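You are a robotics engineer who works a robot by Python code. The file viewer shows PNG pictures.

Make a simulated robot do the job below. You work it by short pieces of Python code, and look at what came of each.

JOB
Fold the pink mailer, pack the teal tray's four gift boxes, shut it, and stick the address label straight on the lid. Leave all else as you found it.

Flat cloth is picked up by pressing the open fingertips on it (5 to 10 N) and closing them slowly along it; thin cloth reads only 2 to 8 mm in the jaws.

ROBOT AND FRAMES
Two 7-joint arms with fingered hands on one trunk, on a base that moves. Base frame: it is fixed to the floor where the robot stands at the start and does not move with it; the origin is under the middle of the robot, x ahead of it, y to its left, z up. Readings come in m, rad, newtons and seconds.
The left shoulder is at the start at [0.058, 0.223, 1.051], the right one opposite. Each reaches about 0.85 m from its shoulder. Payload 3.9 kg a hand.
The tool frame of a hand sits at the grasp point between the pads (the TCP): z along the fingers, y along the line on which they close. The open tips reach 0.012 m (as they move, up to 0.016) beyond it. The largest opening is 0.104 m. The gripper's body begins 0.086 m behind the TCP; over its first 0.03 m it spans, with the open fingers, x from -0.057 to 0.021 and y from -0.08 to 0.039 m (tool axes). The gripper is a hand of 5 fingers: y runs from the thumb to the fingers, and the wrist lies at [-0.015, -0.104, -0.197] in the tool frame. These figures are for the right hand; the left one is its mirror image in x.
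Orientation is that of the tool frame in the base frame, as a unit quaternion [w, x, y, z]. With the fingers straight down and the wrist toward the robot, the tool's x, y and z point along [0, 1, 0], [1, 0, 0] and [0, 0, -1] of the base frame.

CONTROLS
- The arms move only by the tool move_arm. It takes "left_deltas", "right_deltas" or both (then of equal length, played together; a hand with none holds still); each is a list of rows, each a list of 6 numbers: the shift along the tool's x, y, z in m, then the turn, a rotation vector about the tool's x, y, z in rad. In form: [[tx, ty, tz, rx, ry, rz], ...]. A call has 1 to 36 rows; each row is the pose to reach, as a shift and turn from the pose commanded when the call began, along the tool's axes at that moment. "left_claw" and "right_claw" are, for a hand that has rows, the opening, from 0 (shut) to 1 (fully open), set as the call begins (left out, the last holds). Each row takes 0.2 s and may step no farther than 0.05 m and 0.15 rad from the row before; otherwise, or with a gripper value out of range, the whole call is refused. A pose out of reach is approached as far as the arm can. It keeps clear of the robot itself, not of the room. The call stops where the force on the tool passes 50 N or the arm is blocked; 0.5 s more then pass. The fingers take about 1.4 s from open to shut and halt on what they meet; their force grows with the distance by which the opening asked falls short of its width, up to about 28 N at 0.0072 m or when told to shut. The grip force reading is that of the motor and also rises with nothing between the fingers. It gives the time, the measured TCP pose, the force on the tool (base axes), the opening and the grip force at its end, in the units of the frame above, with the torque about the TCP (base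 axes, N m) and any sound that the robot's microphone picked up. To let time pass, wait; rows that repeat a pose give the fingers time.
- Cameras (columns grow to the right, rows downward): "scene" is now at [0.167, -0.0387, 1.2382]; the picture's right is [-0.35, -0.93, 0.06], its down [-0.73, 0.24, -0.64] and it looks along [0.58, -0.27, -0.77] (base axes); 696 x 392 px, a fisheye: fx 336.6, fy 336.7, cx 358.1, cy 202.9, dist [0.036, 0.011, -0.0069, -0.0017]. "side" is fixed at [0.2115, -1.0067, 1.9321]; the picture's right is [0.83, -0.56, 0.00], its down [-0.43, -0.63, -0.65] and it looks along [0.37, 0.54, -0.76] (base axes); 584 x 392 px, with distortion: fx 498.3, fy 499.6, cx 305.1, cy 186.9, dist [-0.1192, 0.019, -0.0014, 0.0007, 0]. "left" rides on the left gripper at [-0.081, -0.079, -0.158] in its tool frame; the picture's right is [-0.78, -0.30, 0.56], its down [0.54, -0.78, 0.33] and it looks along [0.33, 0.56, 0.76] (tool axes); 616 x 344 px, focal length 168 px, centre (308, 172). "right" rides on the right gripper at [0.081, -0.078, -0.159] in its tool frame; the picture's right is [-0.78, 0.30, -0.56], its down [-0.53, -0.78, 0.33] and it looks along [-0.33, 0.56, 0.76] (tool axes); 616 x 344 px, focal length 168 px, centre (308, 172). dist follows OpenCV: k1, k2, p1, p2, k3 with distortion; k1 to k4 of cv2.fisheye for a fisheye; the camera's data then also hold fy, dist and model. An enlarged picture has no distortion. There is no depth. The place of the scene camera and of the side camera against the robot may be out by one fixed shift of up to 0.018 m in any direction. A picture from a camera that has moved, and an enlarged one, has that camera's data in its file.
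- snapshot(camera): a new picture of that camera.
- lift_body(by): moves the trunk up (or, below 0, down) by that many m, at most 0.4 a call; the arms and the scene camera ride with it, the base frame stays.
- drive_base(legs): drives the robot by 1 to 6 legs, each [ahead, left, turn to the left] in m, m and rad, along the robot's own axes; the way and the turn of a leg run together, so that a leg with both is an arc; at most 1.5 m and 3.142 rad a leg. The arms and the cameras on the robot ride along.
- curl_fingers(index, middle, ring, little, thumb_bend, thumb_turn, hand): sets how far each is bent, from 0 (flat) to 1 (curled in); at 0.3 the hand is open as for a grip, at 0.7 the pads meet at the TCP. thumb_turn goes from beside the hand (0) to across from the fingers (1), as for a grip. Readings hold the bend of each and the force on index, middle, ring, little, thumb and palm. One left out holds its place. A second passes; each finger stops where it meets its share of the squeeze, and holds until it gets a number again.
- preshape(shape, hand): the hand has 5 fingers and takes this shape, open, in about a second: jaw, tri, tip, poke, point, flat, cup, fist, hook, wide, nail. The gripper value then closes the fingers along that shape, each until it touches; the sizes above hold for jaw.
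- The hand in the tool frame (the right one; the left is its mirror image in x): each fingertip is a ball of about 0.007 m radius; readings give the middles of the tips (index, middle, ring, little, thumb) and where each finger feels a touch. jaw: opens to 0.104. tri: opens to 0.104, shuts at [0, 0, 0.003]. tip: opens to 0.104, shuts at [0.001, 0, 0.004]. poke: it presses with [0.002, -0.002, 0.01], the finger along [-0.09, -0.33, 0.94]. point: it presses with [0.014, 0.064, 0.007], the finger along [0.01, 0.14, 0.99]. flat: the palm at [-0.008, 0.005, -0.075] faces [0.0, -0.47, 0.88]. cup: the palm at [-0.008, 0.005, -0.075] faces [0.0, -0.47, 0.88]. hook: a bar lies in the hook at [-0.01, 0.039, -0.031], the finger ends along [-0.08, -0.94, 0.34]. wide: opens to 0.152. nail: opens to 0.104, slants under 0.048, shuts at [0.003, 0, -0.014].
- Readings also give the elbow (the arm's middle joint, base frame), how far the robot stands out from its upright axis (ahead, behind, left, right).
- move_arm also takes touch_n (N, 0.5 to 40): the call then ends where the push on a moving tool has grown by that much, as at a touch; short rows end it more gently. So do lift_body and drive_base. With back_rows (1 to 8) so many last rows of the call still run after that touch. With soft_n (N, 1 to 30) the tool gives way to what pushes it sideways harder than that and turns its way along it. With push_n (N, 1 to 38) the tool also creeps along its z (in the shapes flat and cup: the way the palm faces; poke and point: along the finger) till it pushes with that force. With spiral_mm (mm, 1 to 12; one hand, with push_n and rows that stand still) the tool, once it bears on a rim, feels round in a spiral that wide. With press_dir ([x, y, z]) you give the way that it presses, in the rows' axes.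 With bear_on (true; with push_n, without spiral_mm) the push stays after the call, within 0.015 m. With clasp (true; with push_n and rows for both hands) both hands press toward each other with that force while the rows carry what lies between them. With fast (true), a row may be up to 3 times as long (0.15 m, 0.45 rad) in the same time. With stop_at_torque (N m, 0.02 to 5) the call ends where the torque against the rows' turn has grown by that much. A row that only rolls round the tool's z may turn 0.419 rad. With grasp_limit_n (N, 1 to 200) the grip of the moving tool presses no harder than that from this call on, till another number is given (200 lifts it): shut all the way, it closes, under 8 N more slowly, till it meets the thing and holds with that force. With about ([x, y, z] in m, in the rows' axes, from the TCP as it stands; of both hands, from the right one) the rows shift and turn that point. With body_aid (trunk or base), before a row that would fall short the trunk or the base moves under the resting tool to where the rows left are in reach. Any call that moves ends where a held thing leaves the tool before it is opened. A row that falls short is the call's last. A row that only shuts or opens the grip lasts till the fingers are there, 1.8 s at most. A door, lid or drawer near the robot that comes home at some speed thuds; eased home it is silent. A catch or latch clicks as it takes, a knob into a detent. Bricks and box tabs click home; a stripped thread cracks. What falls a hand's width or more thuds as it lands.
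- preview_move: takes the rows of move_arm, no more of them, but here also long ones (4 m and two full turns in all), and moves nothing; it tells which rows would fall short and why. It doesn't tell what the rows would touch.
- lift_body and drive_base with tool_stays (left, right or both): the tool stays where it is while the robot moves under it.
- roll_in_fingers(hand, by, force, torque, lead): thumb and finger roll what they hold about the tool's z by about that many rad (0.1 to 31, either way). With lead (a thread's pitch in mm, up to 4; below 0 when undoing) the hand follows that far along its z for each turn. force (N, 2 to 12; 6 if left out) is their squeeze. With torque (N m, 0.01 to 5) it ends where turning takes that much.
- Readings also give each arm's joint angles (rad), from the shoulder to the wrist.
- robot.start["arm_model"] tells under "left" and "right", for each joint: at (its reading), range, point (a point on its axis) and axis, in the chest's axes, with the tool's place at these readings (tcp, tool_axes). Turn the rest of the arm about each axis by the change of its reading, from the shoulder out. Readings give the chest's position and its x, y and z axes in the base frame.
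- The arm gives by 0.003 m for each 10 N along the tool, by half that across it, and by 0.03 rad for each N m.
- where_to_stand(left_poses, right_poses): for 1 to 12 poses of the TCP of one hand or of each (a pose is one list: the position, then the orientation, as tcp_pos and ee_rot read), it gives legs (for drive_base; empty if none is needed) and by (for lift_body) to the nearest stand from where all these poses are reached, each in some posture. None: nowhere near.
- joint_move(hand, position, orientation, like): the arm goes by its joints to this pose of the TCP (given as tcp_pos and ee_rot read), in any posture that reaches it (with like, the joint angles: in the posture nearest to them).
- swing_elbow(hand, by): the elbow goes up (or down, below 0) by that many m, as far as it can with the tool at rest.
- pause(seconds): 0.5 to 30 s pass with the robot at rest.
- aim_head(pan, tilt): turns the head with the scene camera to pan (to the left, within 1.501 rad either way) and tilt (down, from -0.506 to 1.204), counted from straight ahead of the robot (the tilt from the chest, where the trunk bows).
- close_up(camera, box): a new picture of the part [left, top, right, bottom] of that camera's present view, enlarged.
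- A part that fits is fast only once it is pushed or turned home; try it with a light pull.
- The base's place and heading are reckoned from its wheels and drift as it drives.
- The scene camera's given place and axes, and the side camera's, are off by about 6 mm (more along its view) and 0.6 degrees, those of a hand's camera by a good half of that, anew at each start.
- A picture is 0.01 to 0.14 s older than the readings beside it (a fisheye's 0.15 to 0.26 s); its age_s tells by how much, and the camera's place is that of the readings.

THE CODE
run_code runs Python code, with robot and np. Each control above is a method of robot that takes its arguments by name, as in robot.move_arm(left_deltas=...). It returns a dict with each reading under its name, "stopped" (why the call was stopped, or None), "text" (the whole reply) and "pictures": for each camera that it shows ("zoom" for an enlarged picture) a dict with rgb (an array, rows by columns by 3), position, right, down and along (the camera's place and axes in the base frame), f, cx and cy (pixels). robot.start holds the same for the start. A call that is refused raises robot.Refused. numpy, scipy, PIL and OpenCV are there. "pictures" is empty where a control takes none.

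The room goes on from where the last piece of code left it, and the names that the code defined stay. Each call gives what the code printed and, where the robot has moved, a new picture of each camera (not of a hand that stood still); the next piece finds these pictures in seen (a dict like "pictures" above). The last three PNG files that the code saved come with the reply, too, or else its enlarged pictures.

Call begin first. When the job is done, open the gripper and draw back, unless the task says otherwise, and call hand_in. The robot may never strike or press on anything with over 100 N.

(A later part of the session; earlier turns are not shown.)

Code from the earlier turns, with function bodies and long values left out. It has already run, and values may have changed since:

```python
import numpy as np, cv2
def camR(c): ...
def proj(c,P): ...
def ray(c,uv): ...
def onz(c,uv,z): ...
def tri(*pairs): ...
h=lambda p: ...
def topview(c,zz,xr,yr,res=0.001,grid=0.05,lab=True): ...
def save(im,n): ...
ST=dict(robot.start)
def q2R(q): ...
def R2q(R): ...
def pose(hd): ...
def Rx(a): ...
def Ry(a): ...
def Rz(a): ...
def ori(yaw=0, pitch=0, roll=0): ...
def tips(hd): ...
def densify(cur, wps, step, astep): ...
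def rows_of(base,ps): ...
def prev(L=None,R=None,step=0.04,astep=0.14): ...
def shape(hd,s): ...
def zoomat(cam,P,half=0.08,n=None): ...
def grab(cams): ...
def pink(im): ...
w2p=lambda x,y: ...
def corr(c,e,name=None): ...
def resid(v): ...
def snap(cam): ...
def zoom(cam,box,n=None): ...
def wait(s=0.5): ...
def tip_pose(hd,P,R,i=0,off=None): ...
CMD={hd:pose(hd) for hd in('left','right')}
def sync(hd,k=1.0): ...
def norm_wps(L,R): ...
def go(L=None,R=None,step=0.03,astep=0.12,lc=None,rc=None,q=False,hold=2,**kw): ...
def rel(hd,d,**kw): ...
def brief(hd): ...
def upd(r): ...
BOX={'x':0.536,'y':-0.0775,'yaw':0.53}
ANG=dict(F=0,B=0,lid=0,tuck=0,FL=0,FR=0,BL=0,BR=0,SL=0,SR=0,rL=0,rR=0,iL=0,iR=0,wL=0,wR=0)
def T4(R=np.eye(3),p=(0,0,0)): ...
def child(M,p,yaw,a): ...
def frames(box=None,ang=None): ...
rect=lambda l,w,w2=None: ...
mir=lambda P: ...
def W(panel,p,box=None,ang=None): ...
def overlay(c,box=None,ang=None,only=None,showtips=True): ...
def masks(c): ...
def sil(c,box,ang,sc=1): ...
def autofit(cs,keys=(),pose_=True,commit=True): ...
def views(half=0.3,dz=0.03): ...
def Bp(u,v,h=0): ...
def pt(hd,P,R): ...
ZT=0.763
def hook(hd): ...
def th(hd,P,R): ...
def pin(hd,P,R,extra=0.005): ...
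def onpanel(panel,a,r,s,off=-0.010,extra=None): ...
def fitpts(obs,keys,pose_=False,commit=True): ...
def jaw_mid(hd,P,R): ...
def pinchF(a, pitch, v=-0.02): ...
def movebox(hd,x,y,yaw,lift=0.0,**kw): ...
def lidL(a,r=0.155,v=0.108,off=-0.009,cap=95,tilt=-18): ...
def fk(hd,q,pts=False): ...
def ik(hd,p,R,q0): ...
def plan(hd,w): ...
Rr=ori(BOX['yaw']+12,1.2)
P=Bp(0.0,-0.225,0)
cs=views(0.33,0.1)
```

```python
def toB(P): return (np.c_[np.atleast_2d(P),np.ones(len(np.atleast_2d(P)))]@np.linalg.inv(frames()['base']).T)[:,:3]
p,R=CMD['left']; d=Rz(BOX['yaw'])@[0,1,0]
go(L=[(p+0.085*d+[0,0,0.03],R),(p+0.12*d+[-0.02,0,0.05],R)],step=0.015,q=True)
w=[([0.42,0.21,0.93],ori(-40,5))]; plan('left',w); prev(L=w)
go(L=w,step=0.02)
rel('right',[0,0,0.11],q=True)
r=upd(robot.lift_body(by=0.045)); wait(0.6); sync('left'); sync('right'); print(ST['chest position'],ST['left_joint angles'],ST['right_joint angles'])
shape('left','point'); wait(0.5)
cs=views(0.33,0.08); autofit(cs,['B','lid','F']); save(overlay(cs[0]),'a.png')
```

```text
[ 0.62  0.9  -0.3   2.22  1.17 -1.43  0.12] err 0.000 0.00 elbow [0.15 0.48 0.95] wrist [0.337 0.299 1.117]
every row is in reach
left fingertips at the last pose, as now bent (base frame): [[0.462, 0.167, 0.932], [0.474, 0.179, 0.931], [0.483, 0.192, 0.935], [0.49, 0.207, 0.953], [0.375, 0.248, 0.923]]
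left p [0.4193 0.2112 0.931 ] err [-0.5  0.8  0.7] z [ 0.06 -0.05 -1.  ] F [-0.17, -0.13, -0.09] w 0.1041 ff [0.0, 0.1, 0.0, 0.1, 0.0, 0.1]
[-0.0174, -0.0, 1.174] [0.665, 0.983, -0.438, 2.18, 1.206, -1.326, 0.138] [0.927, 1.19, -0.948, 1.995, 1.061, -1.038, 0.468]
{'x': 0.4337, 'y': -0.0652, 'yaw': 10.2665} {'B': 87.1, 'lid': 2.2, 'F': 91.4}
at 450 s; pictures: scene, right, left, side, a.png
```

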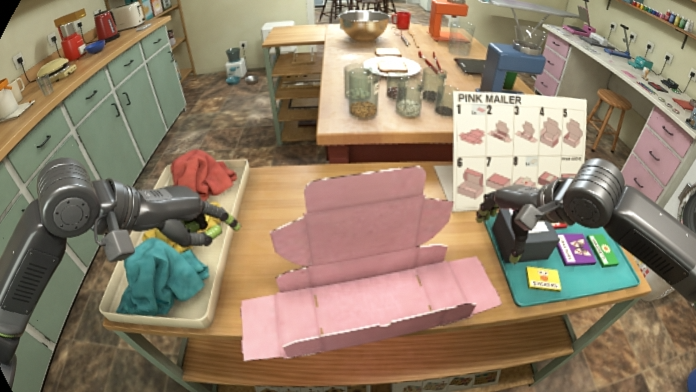

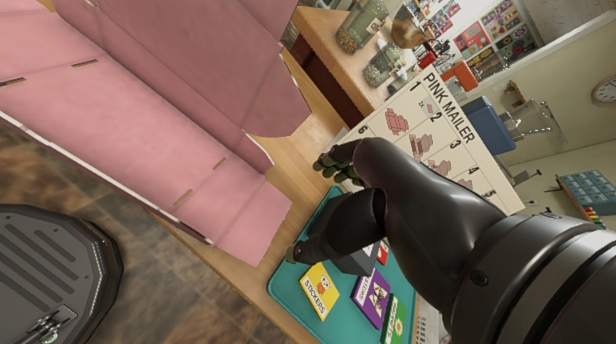

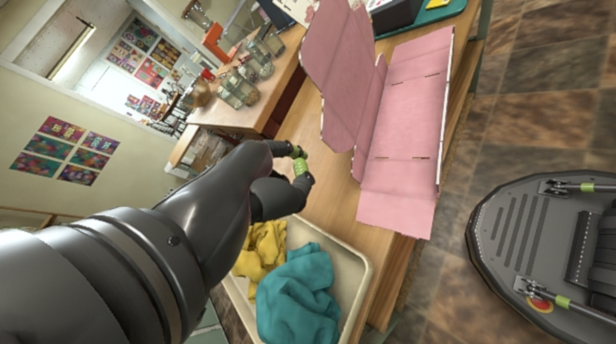

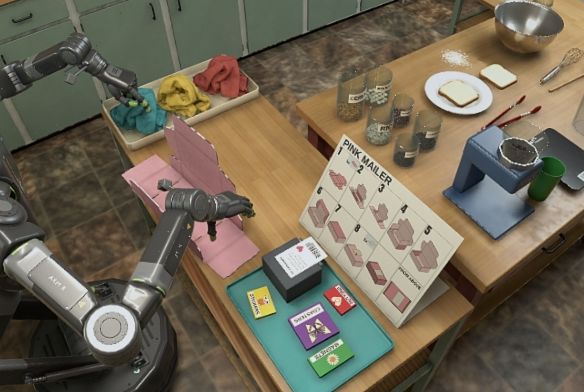

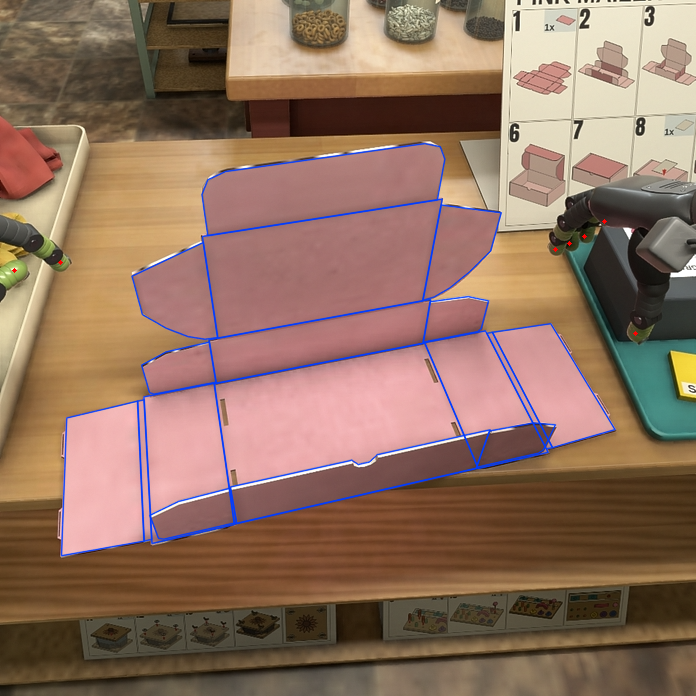

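```python
def Rb(yaw=0,pitch=0,roll=0): return ori(yaw+BOX['yaw'],pitch,roll)
Rr=Rb(82,1.2)
p,_=jaw_mid('right',Bp(0.008,-0.03,0.006),Rr)
go(R=[(Bp(-0.02,-0.19,0.14),Rb(50)),(p+[0,0,0.09],Rr)],rc=1.0,q=True)
pin('right',[p[0],p[1],ZT],Rr,extra=0.009)
def earP(k,a,r=0.052,h=0.04,off=-0.008):
    sg={'FL':1,'FR':-1,'BL':-1,'BR':1}[k]
    return W(k,(r,sg*h,off),ang={k:a})
Rl=Rb(-28,5)
print(toB([earP('BL',a) for a in(0,60,120)]))
w=[pt('left',Bp(0.05,0.21,0.10),Rl),pt('left',Bp(0.092,0.20,0.06),Rl),pt('left',Bp(0.092,0.168,0.04),Rl)]
plan('left',w+[pt('left',earP('BL',120),Rl)])
go(L=w,step=0.02)
cs=views(0.25,0.05); save(overlay(cs[0]),'a.png'); save(overlay(cs[1]),'b.png')
```

```text
STOPPED: stopped in row 10 (right hand): the force on the tool changed by as much as was asked; the commanded pose now lies on the row's line, as far along as the tool got
right p [ 0.4411 -0.1534  0.7733] err [2.  0.2 9. ] z [ 0.01  0.03 -1.  ] F [-1.29, -3.74, 15.93] w 0.0928 ff [0.1, 9.6, 0.0, 0.0, 6.2, 0.0]
[[0.082  0.165  0.0395]
 [0.033  0.1459 0.042 ]
 [0.0251 0.0939 0.0424]]
[ 0.31  0.83 -0.56  2.32  0.48 -1.31  0.62] err 0.000 0.00 elbow [0.1  0.46 0.95] wrist [0.278 0.234 1.045]
[ 0.35  0.75 -0.61  2.12  0.45 -1.19  0.54] err 0.000 0.00 elbow [0.11 0.44 0.94] wrist [0.322 0.231 1.005]
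[ 0.36  0.65 -0.67  2.06  0.36 -1.2   0.56] err 0.000 0.00 elbow [0.12 0.41 0.92] wrist [0.327 0.2   0.985]
[ 0.32  0.45 -0.82  2.16  0.1  -1.39  0.66] err 0.000 0.00 elbow [0.12 0.35 0.89] wrist [0.275 0.115 0.988]
left p [0.4392 0.1494 0.799 ] err [0.8 0.5 0.7] z [ 0.08 -0.02 -1.  ] F [0.26, -0.02, -0.02] w 0.096 ff [0.0, 0.0, 0.0, 0.0, 0.1, 0.1]
at 467 s; pictures: scene, right, left, side, a.png, b.png
```

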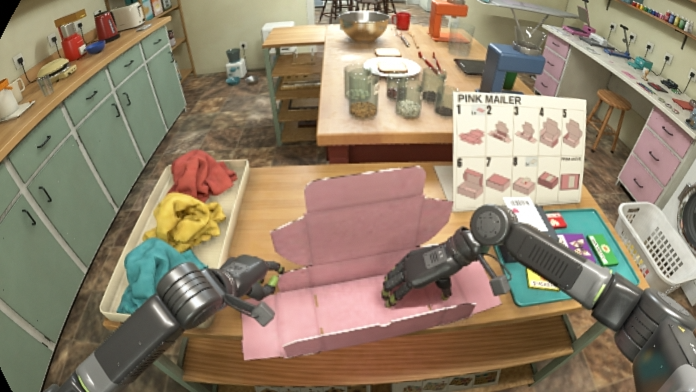

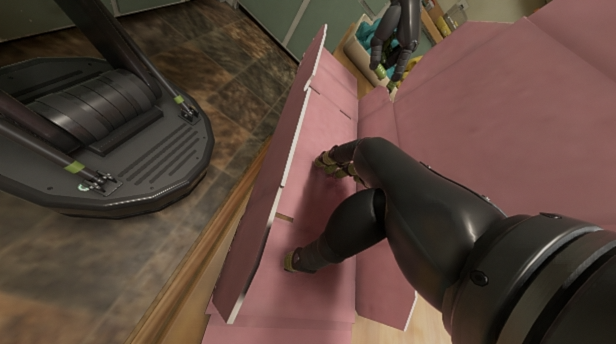

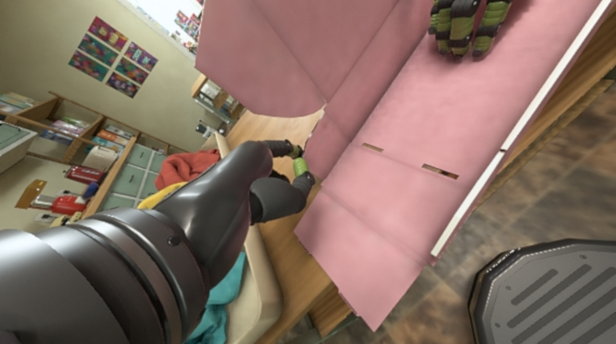

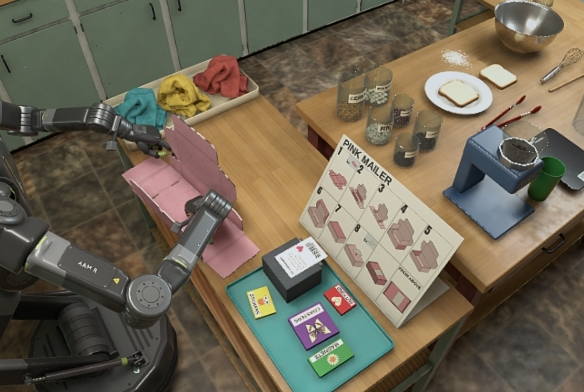

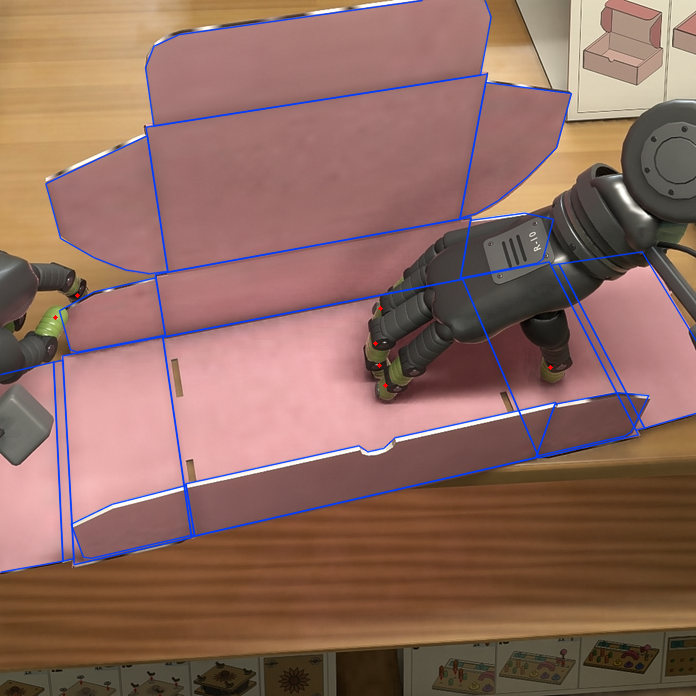

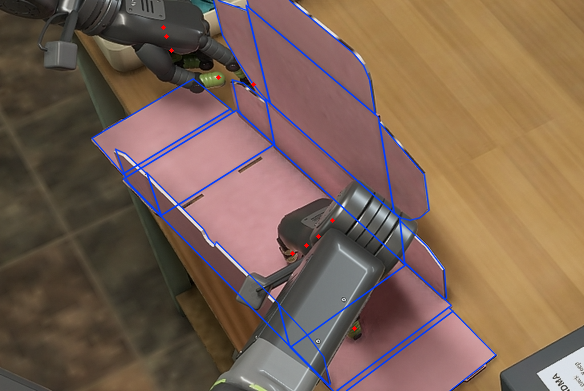

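```python
go(L=[pt('left',earP('BL',a),Rl) for a in range(0,61,10)],step=0.008,hold=3); print(ST.get('left_touch'))
ANG['BL']=60; cs=views(0.25,0.05); save(overlay(cs[0]),'a.png')
go(L=[pt('left',earP('BL',a),Rl) for a in range(70,121,10)],step=0.008,hold=3); print(ST.get('left_touch'))
ANG['BL']=120; cs=views(0.25,0.05); save(overlay(cs[0]),'b.png')
go(L=[pt('left',earP('BL',a),Rl) for a in range(110,59,-10)]+[pt('left',Bp(0.02,0.17,0.09),Rl)],step=0.01,hold=3)
ANG['BL']=88; cs=views(0.25,0.05); save(overlay(cs[0]),'c.png')
```

```text
left p [0.3834 0.116  0.8002] err [-0.6 -0.4  0.2] z [ 0.08 -0.02 -1.  ] F [3.03, 6.68, 1.03] w 0.0 ff [1.2, 0.0, 0.0, 0.0, 0.0, 0.0]
[[-0.0263, 0.0607, 0.0001], None, None, None, None]
left p [0.3831 0.0644 0.7989] err [-2.3  0.5 -1.5] z [ 0.09 -0.03 -1.  ] F [-0.64, 0.86, 0.53] w 0.0 ff [1.0, 0.1, 0.0, 0.0, 0.1, 0.0]
[[-0.019, 0.0673, 0.0049], None, None, None, None]
left p [0.3644 0.139  0.8455] err [-1.8  0.8 -1.7] z [ 0.09 -0.03 -1.  ] F [0.02, 0.22, 0.21] w 0.0 ff [0.0, 0.0, 0.0, 0.1, 0.0, 0.0]
at 484 s; pictures: scene, left, side, a.png, b.png, c.png
```

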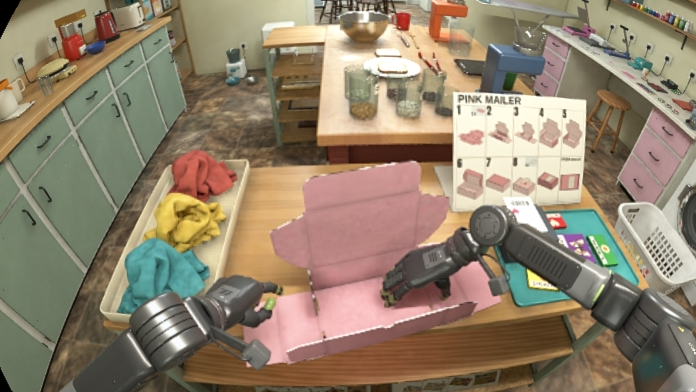

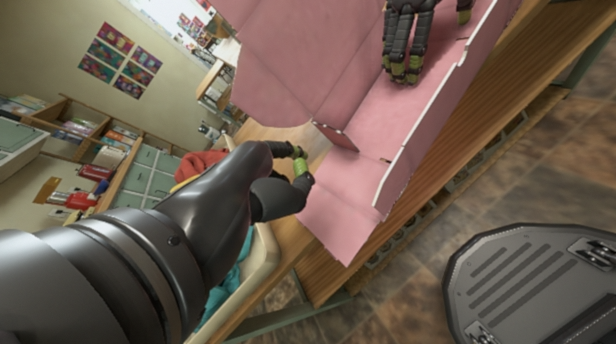

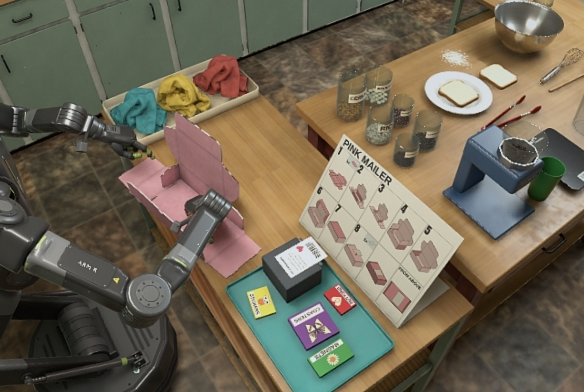

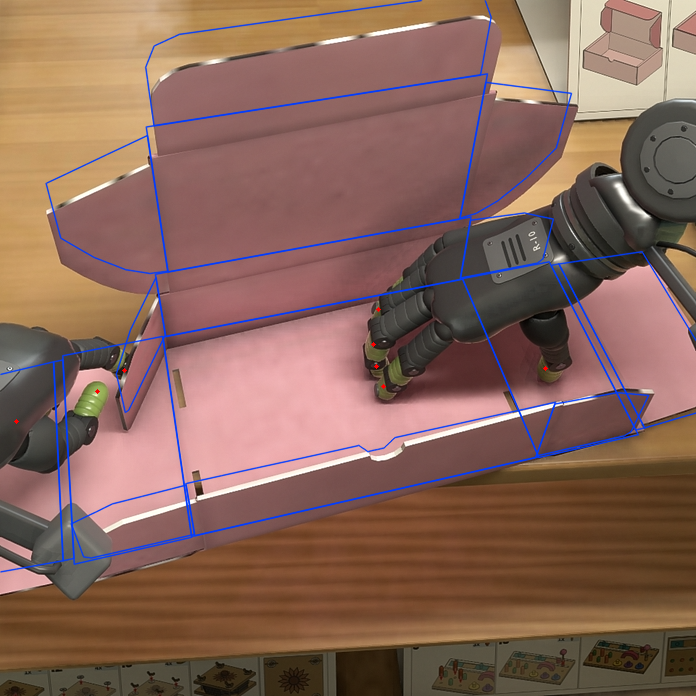

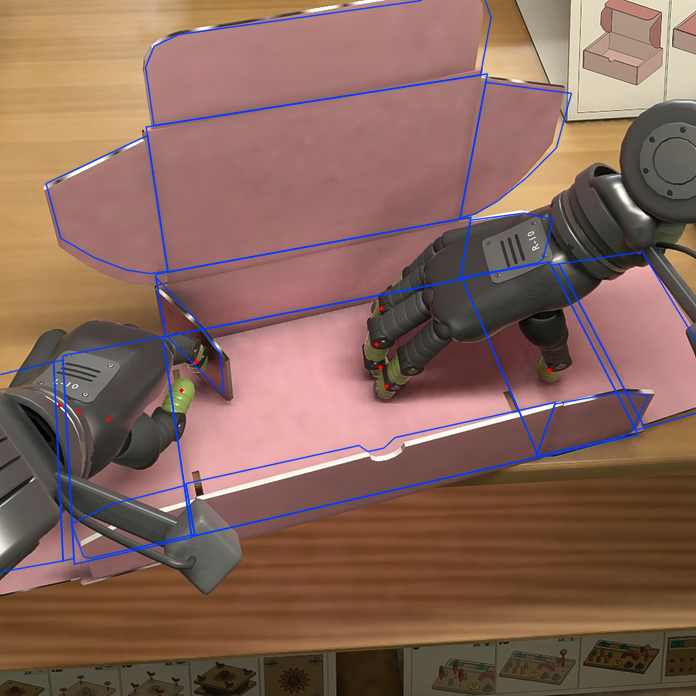

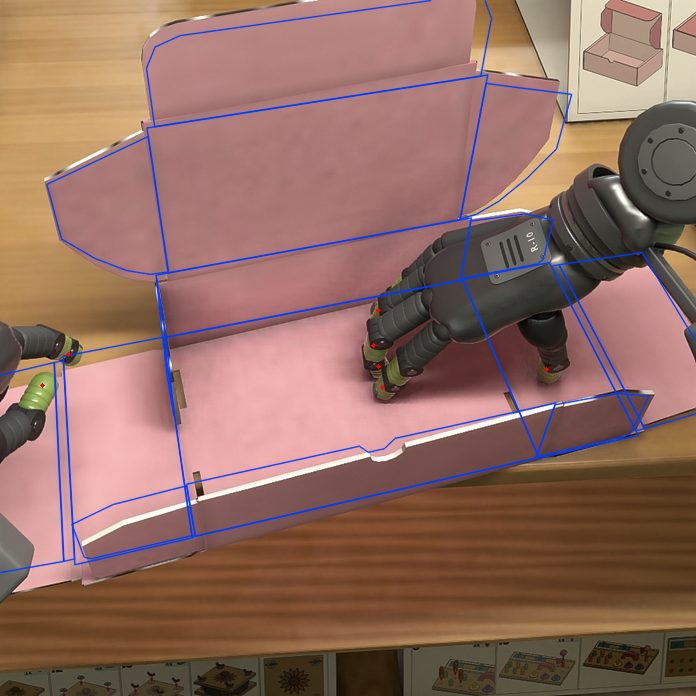

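```python
cs=views(0.33,0.08); autofit(cs,['B','lid','F'])
Rl=Rb(-68,5)
w=[pt('left',Bp(-0.02,0.21,0.10),Rl),pt('left',Bp(-0.092,0.21,0.08),Rl),pt('left',Bp(-0.092,0.20,0.025),Rl),pt('left',Bp(-0.092,0.170,0.025),Rl)]
w2=[pt('left',earP('FL',a,r=0.055,h=0.025),Rl) for a in (0,30,60,90,120)]
plan('left',w+w2); prev(L=w+w2)
```

```text
{'x': 0.4298, 'y': -0.0674, 'yaw': 12.4801} {'B': 83.6, 'lid': 1.5, 'F': 95.4}
[ 0.29  1.14 -0.56  2.27  1.17 -0.91 -0.14] err 0.000 0.00 elbow [0.07 0.52 1.03] wrist [0.284 0.302 1.045]
[ 0.03  1.22 -0.54  2.45  0.91 -0.79  0.04] err 0.000 0.00 elbow [0.04 0.53 1.05] wrist [0.214 0.286 1.025]
[-0.    1.09 -0.63  2.33  0.79 -0.75 -0.03] err 0.000 0.00 elbow [0.03 0.51 1.01] wrist [0.216 0.276 0.97 ]
[ 0.06  0.97 -0.67  2.32  0.72 -0.86 -0.01] err 0.000 0.00 elbow [0.04 0.49 0.98] wrist [0.222 0.247 0.97 ]
[ 0.1   0.95 -0.68  2.29  0.76 -0.87 -0.03] err 0.000 0.00 elbow [0.05 0.49 0.97] wrist [0.237 0.248 0.971]
[ 0.18  0.92 -0.69  2.2   0.84 -0.88 -0.09] err 0.000 0.00 elbow [0.07 0.48 0.97] wrist [0.265 0.251 0.968]
[ 0.27  0.84 -0.71  2.12  0.86 -0.92 -0.12] err 0.000 0.00 elbow [0.09 0.46 0.96] wrist [0.291 0.239 0.966]
[ 0.33  0.75 -0.75  2.07  0.82 -0.97 -0.11] err 0.000 0.00 elbow [0.1  0.44 0.94] wrist [0.308 0.216 0.965]
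[ 0.36  0.66 -0.78  2.06  0.75 -1.02 -0.07] err 0.000 0.00 elbow [0.12 0.42 0.92] wrist [0.311 0.187 0.965]
every row is in reach
left fingertips at the last pose, as now bent (base frame): [[0.392, 0.018, 0.786], [0.37, 0.093, 0.837], [0.38, 0.105, 0.842], [0.39, 0.112, 0.846], [0.37, 0.044, 0.81]]
at 490 s; pictures: scene, side, 499_zoom.png, 501_zoom.png
```

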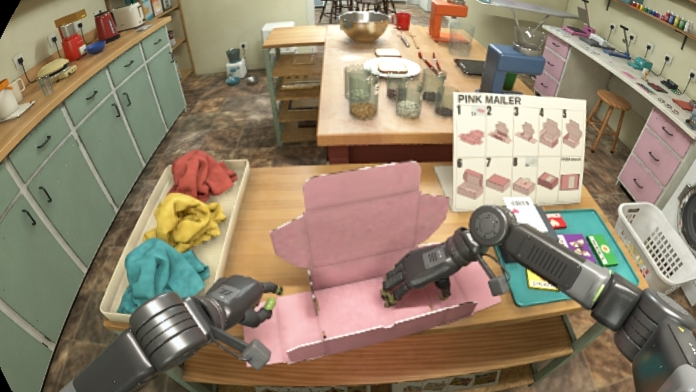

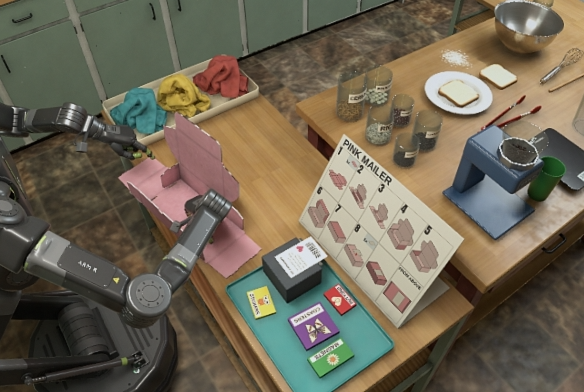

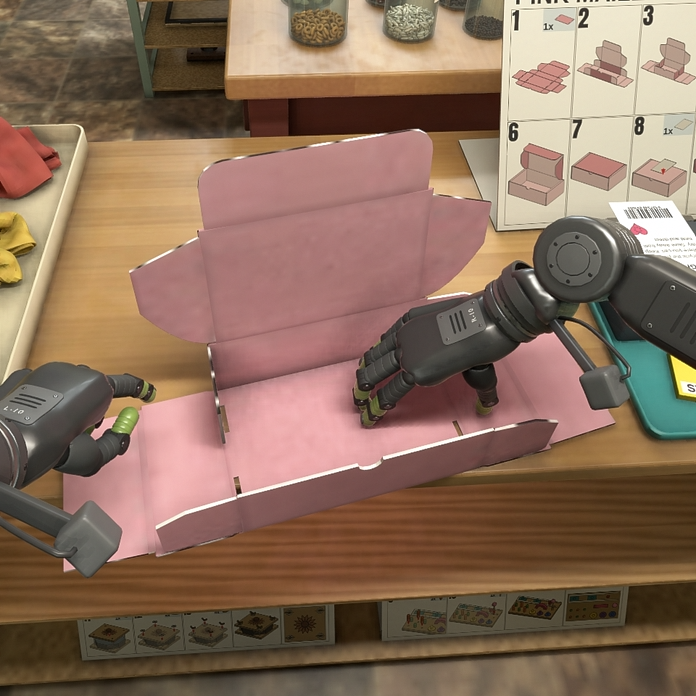

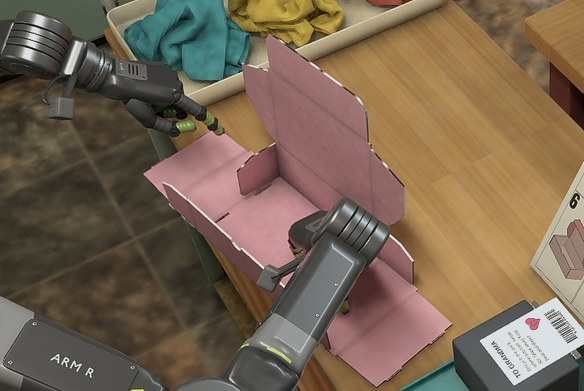

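```python
cl=zoomat('left',Bp(0,0.1,0.05),0.17); cr=snap('right')
autofit(cs+[cl],['B','lid','F','BL'])
save(np.vstack([overlay(cl),overlay(cr)]),'a.png'); save(overlay(cs[0]),'b.png'); save(cv2.resize(overlay(cs[1]),None,fx=1.5,fy=1.5),'c.png')
```

```text
{'x': 0.4299, 'y': -0.0681, 'yaw': 12.5203} {'B': 83.6, 'lid': 1.7, 'F': 98.8, 'BL': 92.8}
at 492 s; pictures: a.png, b.png, c.png
```

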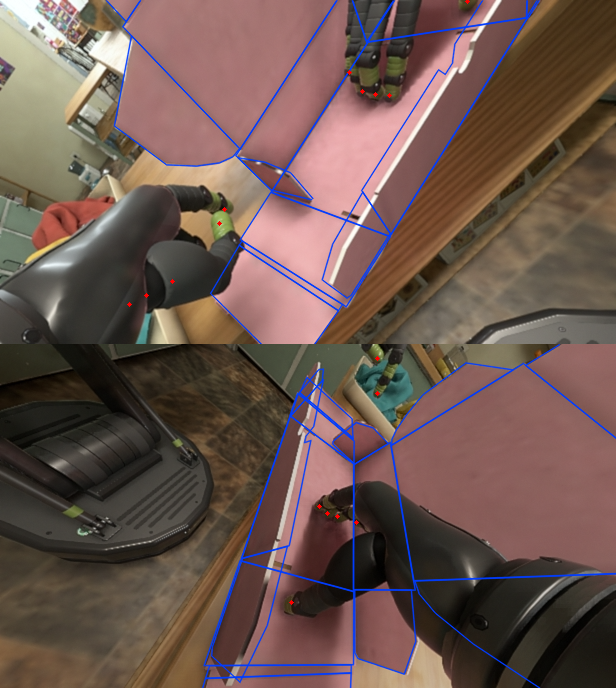

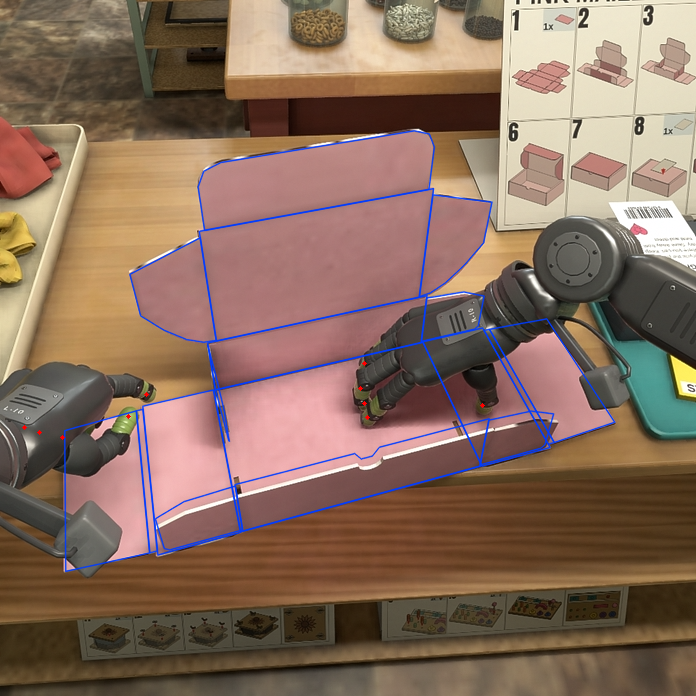

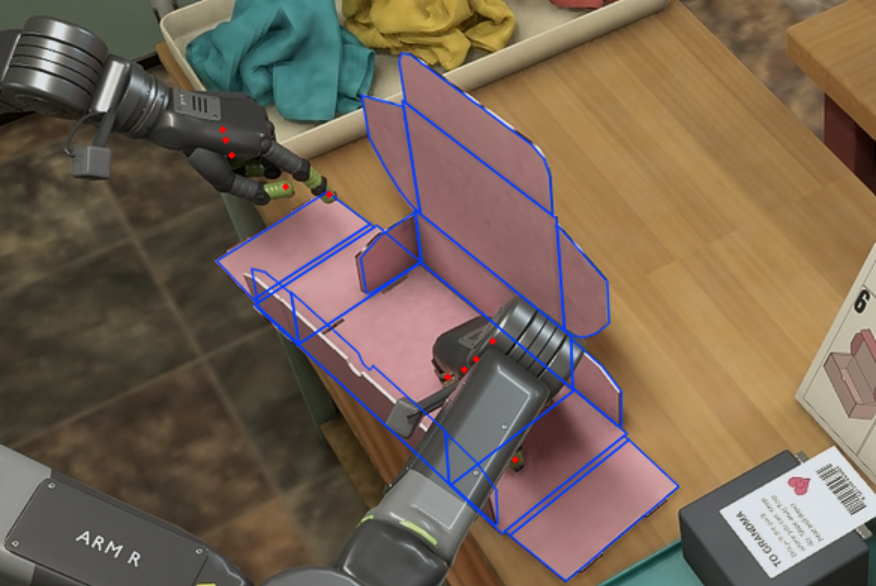

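```python
ANG['F']=88
fitpts([(cs[0],(238,494),'F',(0.07,-0.113,-0.001)),(cs[0],(494,427),'F',(0.07,0.113,-0.001)),(cl,(373,220),'F',(0.07,-0.113,-0.001))],['F'])
w=[pt('left',Bp(-0.02,0.21,0.10),Rl),pt('left',Bp(-0.094,0.21,0.08),Rl),pt('left',Bp(-0.094,0.20,0.025),Rl),pt('left',Bp(-0.094,0.170,0.025),Rl)]
go(L=w,step=0.02)
r=go(L=[pt('left',earP('FL',a,r=0.055,h=0.025),Rl) for a in range(0,61,10)],step=0.006,hold=3,touch_n=4.5); print(ST.get('left_touch'))
ANG['FL']=60; cs=views(0.25,0.05); save(overlay(cs[0]),'a.png')
```

```text
{'x': 0.4299, 'y': -0.0681, 'yaw': 12.5203} {'F': 90.7} res [ -1.    2.7   0.5   1.8   3.7 -26.4]
left p [0.2752 0.139  0.7828] err [-1.   1.2 -0.1] z [ 0.05 -0.07 -1.  ] F [0.21, 0.1, -0.39] w 0.0 ff [0.0, 0.0, 0.0, 0.1, 0.0, 0.0]
left p [0.3449 0.1288 0.7821] err [-0.9 -0.8 -0.3] z [ 0.05 -0.07 -1.  ] F [-0.63, 0.6, -0.15] w 0.0961 ff [0.8, 0.0, 0.0, 0.0, 0.0, 0.1]
[[-0.0107, 0.0699, -0.001], None, None, None, None]
at 504 s; pictures: scene, left, side, a.png
```

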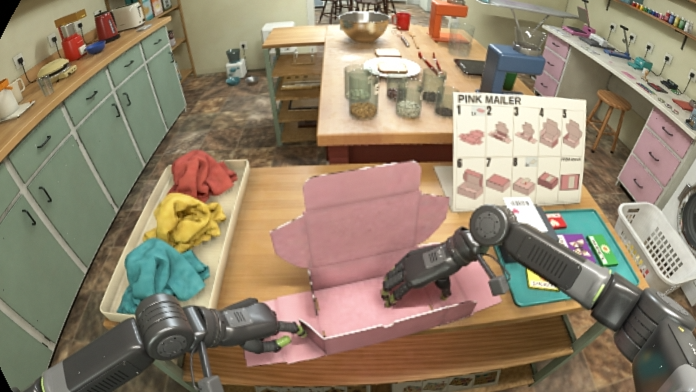

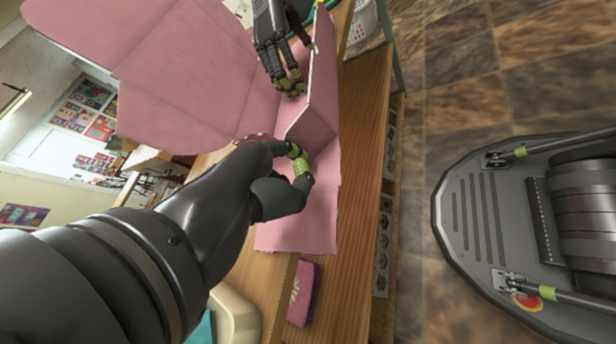

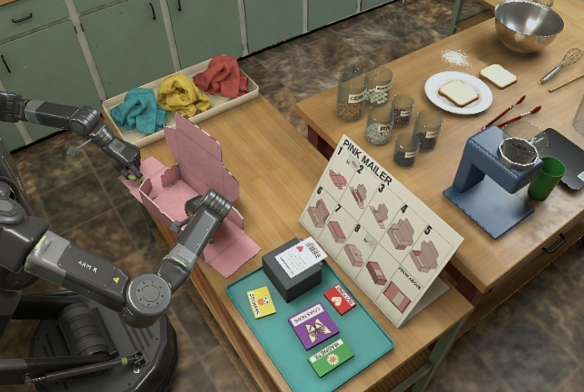

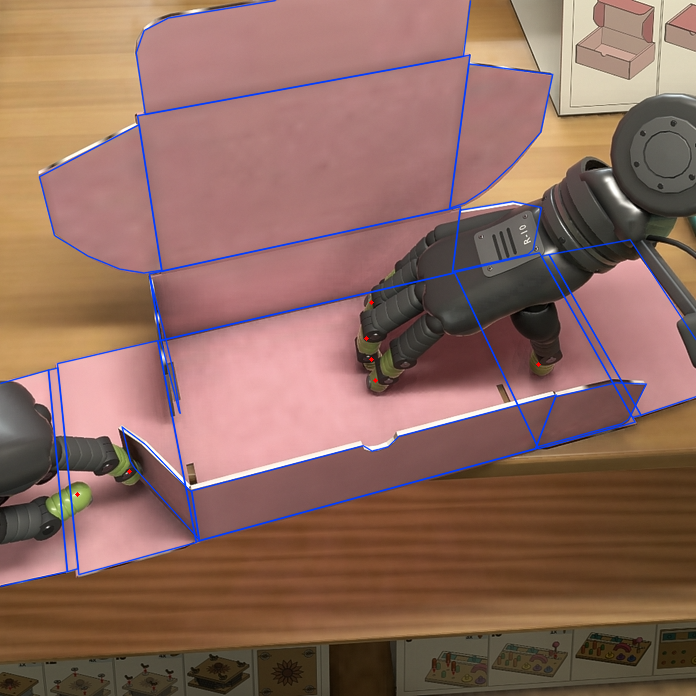

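```python
ANG['F']=88
r=go(L=[pt('left',earP('FL',a,r=0.055,h=0.025),Rl) for a in [70,80,90,100,110,118]],step=0.006,hold=3,touch_n=4.5); print(ST.get('left_touch'))
go(L=[pt('left',earP('FL',a,r=0.055,h=0.025),Rl) for a in range(110,59,-10)]+[pt('left',Bp(-0.03,0.2,0.06),Rl),pt('left',Bp(-0.02,0.23,0.12),Rl)],step=0.012,hold=3)
ANG['FL']=88;ANG['BL']=88; cs=views(0.25,0.05); save(overlay(cs[0]),'a.png'); save(cv2.resize(overlay(cs[1]),None,fx=1.5,fy=1.5),'b.png')
```

```text
left p [0.3643 0.0779 0.7852] err [-0.3 -1.4  0.4] z [ 0.05 -0.07 -1.  ] F [0.12, 1.0, 0.01] w 0.0001 ff [0.8, 0.0, 0.0, 0.1, 0.0, 0.1]
[[-0.0186, 0.0691, -0.0034], None, None, None, None]
left p [0.3369 0.212  0.8778] err [ 0.8  0.  -0.1] z [ 0.05 -0.07 -1.  ] F [0.08, 0.27, 0.13] w 0.096 ff [0.0, 0.1, 0.0, 0.0, 0.1, 0.2]
at 516 s; pictures: scene, left, side, a.png, b.png
```

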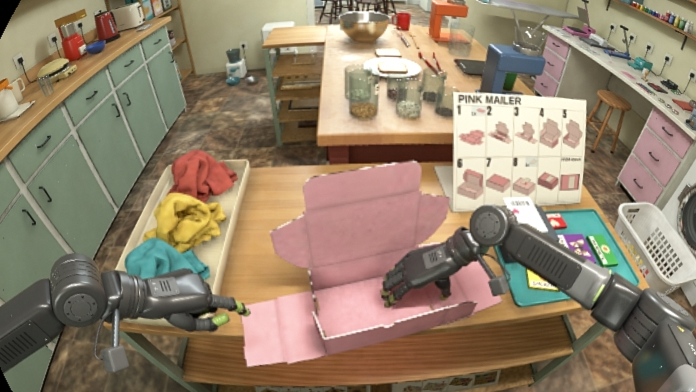

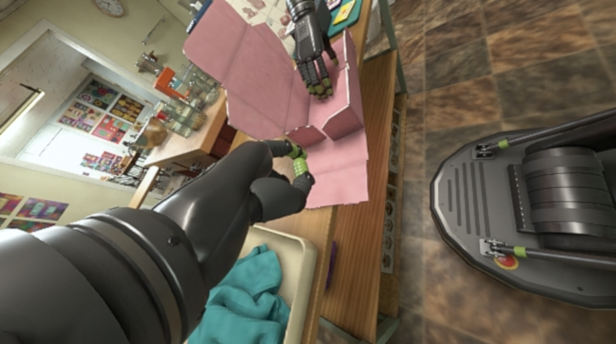

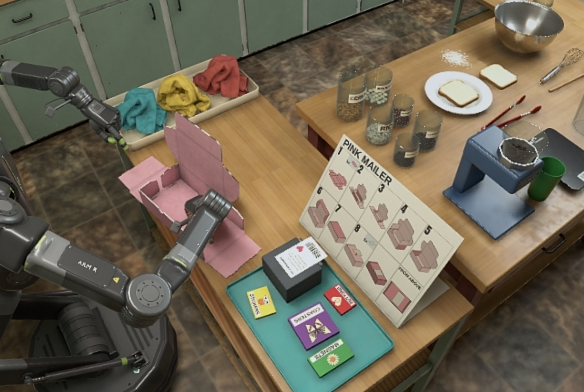

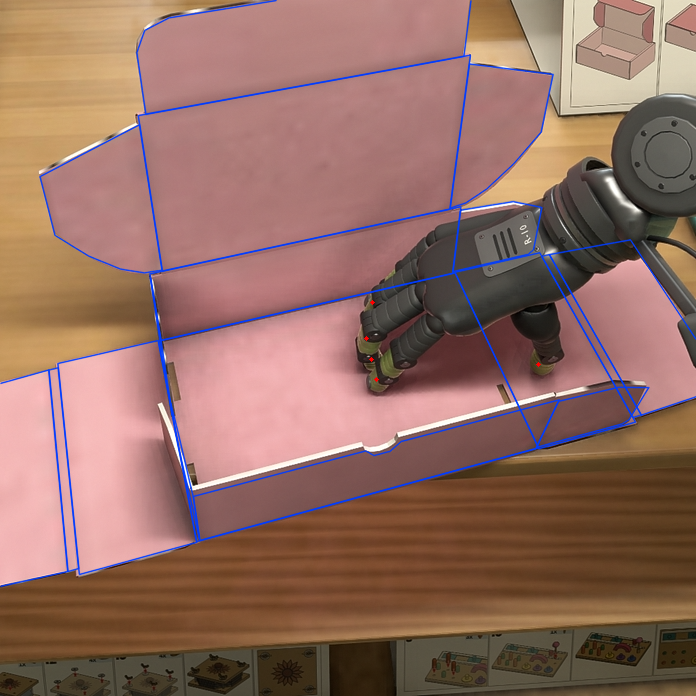

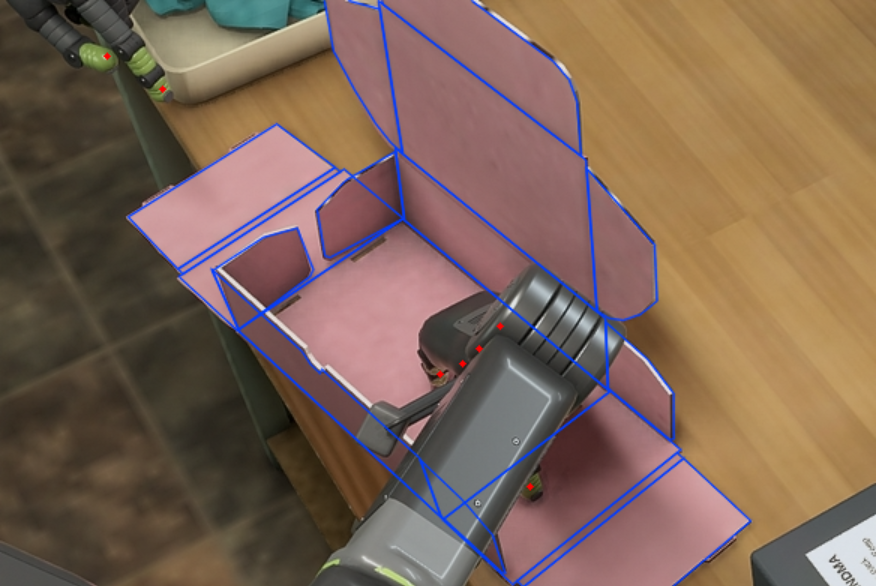

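```python
ANG['F']=91;ANG['FL']=85
hook('left')
Rl=Rb(-90,16)
def sideP(s,a,r,u,off=-0.009):
    return W('S'+s,(r,-u if s=='L' else u,off),ang={'S'+s:a})
print(toB(sideP('L',0,0.137,-0.03)))
w=[th('left',Bp(-0.03,0.285,0.06),Rl),th('left',Bp(-0.03,0.285,-0.015),Rl),th('left',Bp(-0.03,0.252,-0.015),Rl)]
w2=[th('left',sideP('L',a,0.137,-0.03),Rl) for a in (30,60,100)]
plan('left',w+w2)
go(L=w[:2],step=0.015); print(tips('left'))
cs=views(0.3,0.05); save(overlay(cs[0]),'a.png')
```

```text
[[-0.0049, -0.0102, -0.048], [0.0088, -0.0039, -0.047], [0.0254, -0.0073, -0.0555], [0.0373, -0.0082, -0.0616], [-0.0007, -0.0308, -0.0152]]
[[-0.03   0.252 -0.009]]
[ 0.29  1.02 -0.61  1.99  1.68 -0.87 -0.97] err 0.000 0.00 elbow [0.08 0.5  1.  ] wrist [0.328 0.326 0.979]
[ 0.23  0.92 -0.66  1.81  1.68 -0.83 -1.17] err 0.000 0.00 elbow [0.07 0.48 0.97] wrist [0.328 0.326 0.904]
[ 0.28  0.85 -0.71  1.81  1.57 -0.83 -1.07] err 0.000 0.00 elbow [0.09 0.46 0.96] wrist [0.335 0.293 0.904]
[ 0.38  0.9  -0.68  1.99  1.52 -0.9  -0.81] err 0.000 0.00 elbow [0.1  0.47 0.98] wrist [0.338 0.28  0.98 ]
[ 0.53  0.8  -0.72  2.07  1.4  -1.   -0.56] err 0.000 0.00 elbow [0.15 0.45 0.97] wrist [0.348 0.234 1.033]
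[ 0.69  0.53 -0.83  1.99  1.19 -1.09 -0.35] err 0.000 0.00 elbow [0.21 0.38 0.95] wrist [0.368 0.145 1.056]
left p [0.3432 0.1699 0.7442] err [-2.3 -1.   0.6] z [ 0.06 -0.27 -0.96] F [-0.14, 0.08, -0.15] w 0.0237 ff [0.0, 0.0, 0.1, 0.0, 0.1, 0.1]
[[0.3336 0.1933 0.788 ]
 [0.3484 0.1884 0.7882]
 [0.3634 0.1974 0.7953]
 [0.3745 0.2025 0.8009]
 [0.3353 0.2028 0.7502]]
at 528 s; pictures: scene, left, side, a.png
```

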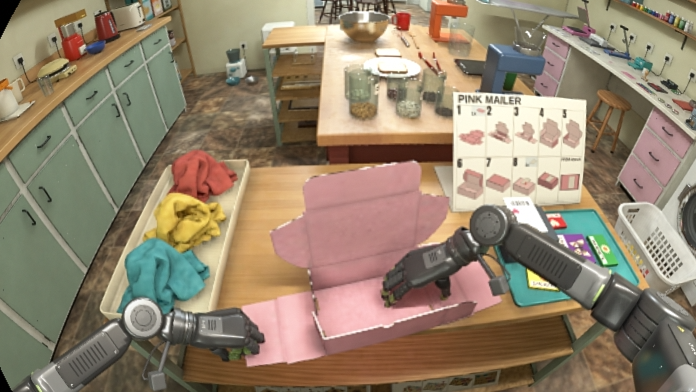

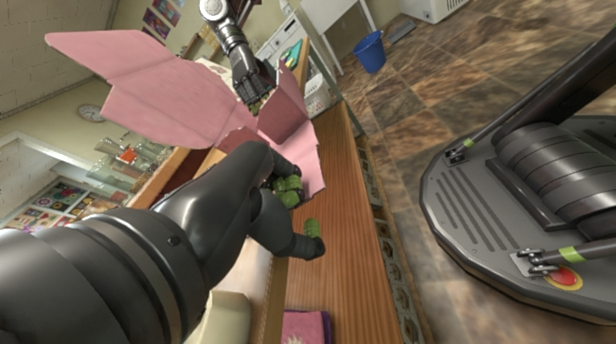

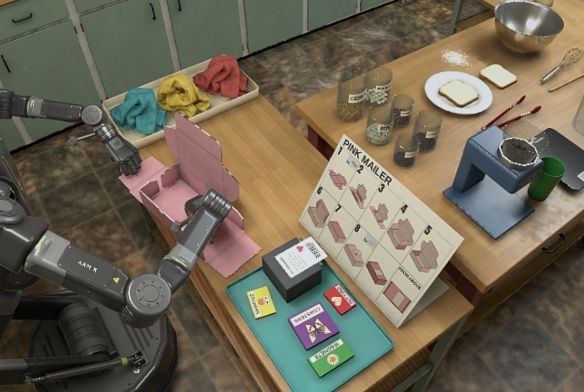

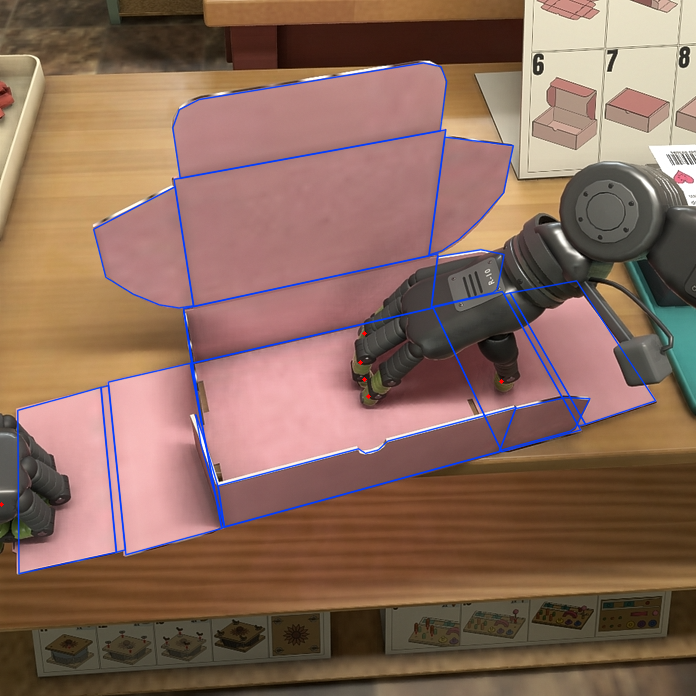

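```python
go(L=w[2],step=0.008,q=True)
r=go(L=[th('left',sideP('L',a,0.136,-0.03),Rl) for a in range(0,61,5)],step=0.008,hold=3,touch_n=5); print(ST.get('left_touch'))
ANG.update(SL=55,rL=5,iL=5); cs=views(0.3,0.06); autofit(cs,['SL','rL'],pose_=False); save(overlay(cs[0]),'a.png'); save(cv2.resize(overlay(cs[1]),None,fx=1.5,fy=1.5),'b.png')
```

```text
left p [0.3674 0.0793 0.8711] err [ 0.5  0.  -0.5] z [ 0.06 -0.27 -0.96] F [-0.19, 0.72, -0.65] w 0.0244 ff [0.1, 0.1, 0.1, 0.1, 0.9, 0.0]
[None, None, None, None, [-0.001, -0.0241, -0.0143]]
{'x': 0.4299, 'y': -0.0681, 'yaw': 12.5203} {'SL': 52.3, 'rL': 12.1}
at 541 s; pictures: scene, left, side, a.png, b.png
```

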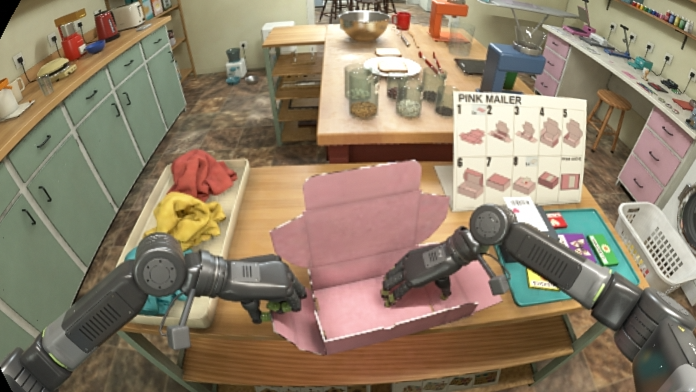

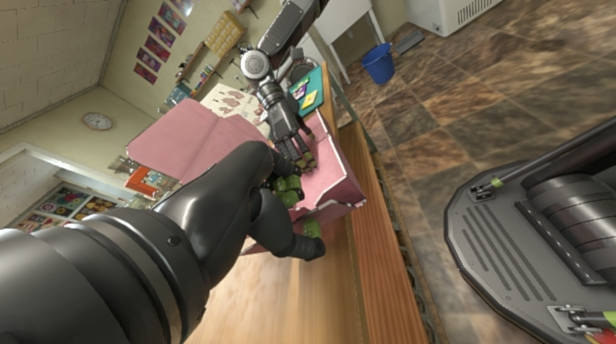

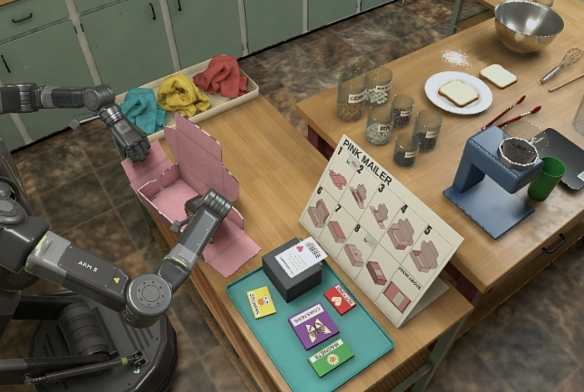

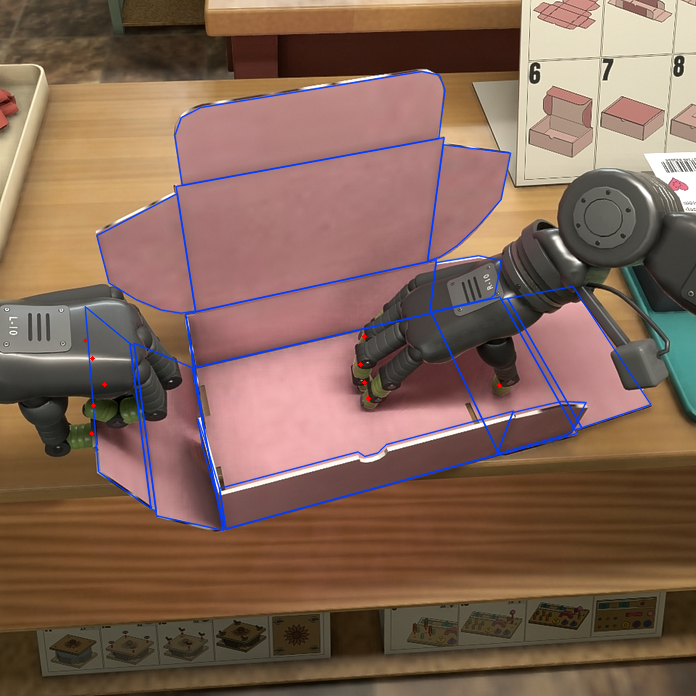

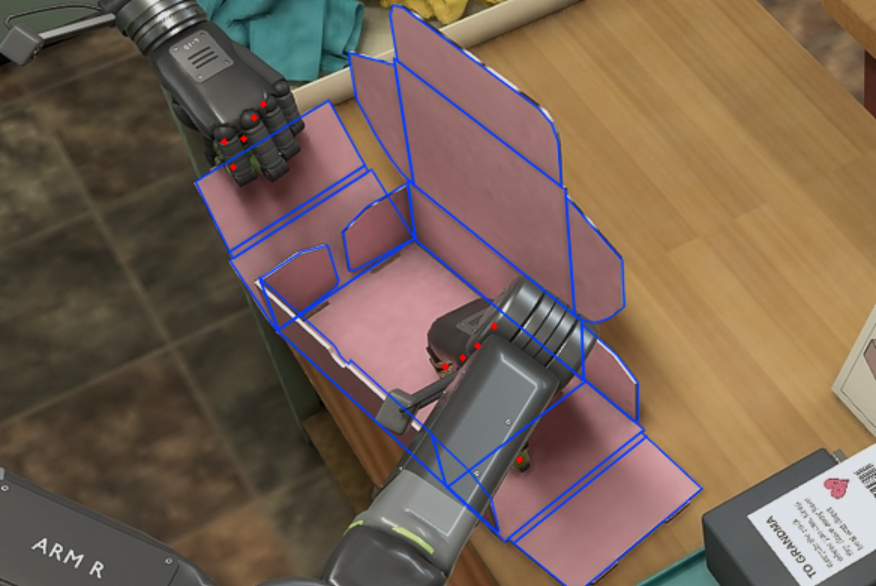

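```python
def innerP(s,phi,r,u,off=-0.009,S=90):
    return W('i'+s,(r,-u if s=='L' else u,off),ang={'S'+s:S,'r'+s:phi/2,'i'+s:phi/2})
r=go(L=[th('left',sideP('L',a,0.136,-0.03),Rl) for a in range(65,91,5)]+[th('left',innerP('L',f,0.057,-0.03),Rl) for f in range(10,51,10)],step=0.006,hold=3,touch_n=5); print(ST.get('left_touch'),ST['right_finger forces'])
ANG.update(SL=90,rL=25,iL=25); cs=views(0.22,0.06); save(overlay(cs[0]),'a.png'); save(cv2.resize(overlay(cs[1]),None,fx=1.5,fy=1.5),'b.png')
c=zoomat('right',Bp(0,0.11,0.07),0.1,'c.png')
```

```text
left p [ 0.3912 -0.035   0.8793] err [-1.  -0.6  0.1] z [ 0.06 -0.27 -0.96] F [-0.53, 1.6, 1.27] w 0.0243 ff [0.0, 0.0, 0.1, 0.0, 1.5, 0.1]
[None, None, None, None, [0.002, -0.026, -0.006]] [0.1, 5.2, 0.1, 0.0, 10.8, 0.0]
at 552 s; pictures: scene, left, side, a.png, b.png, c.png
```

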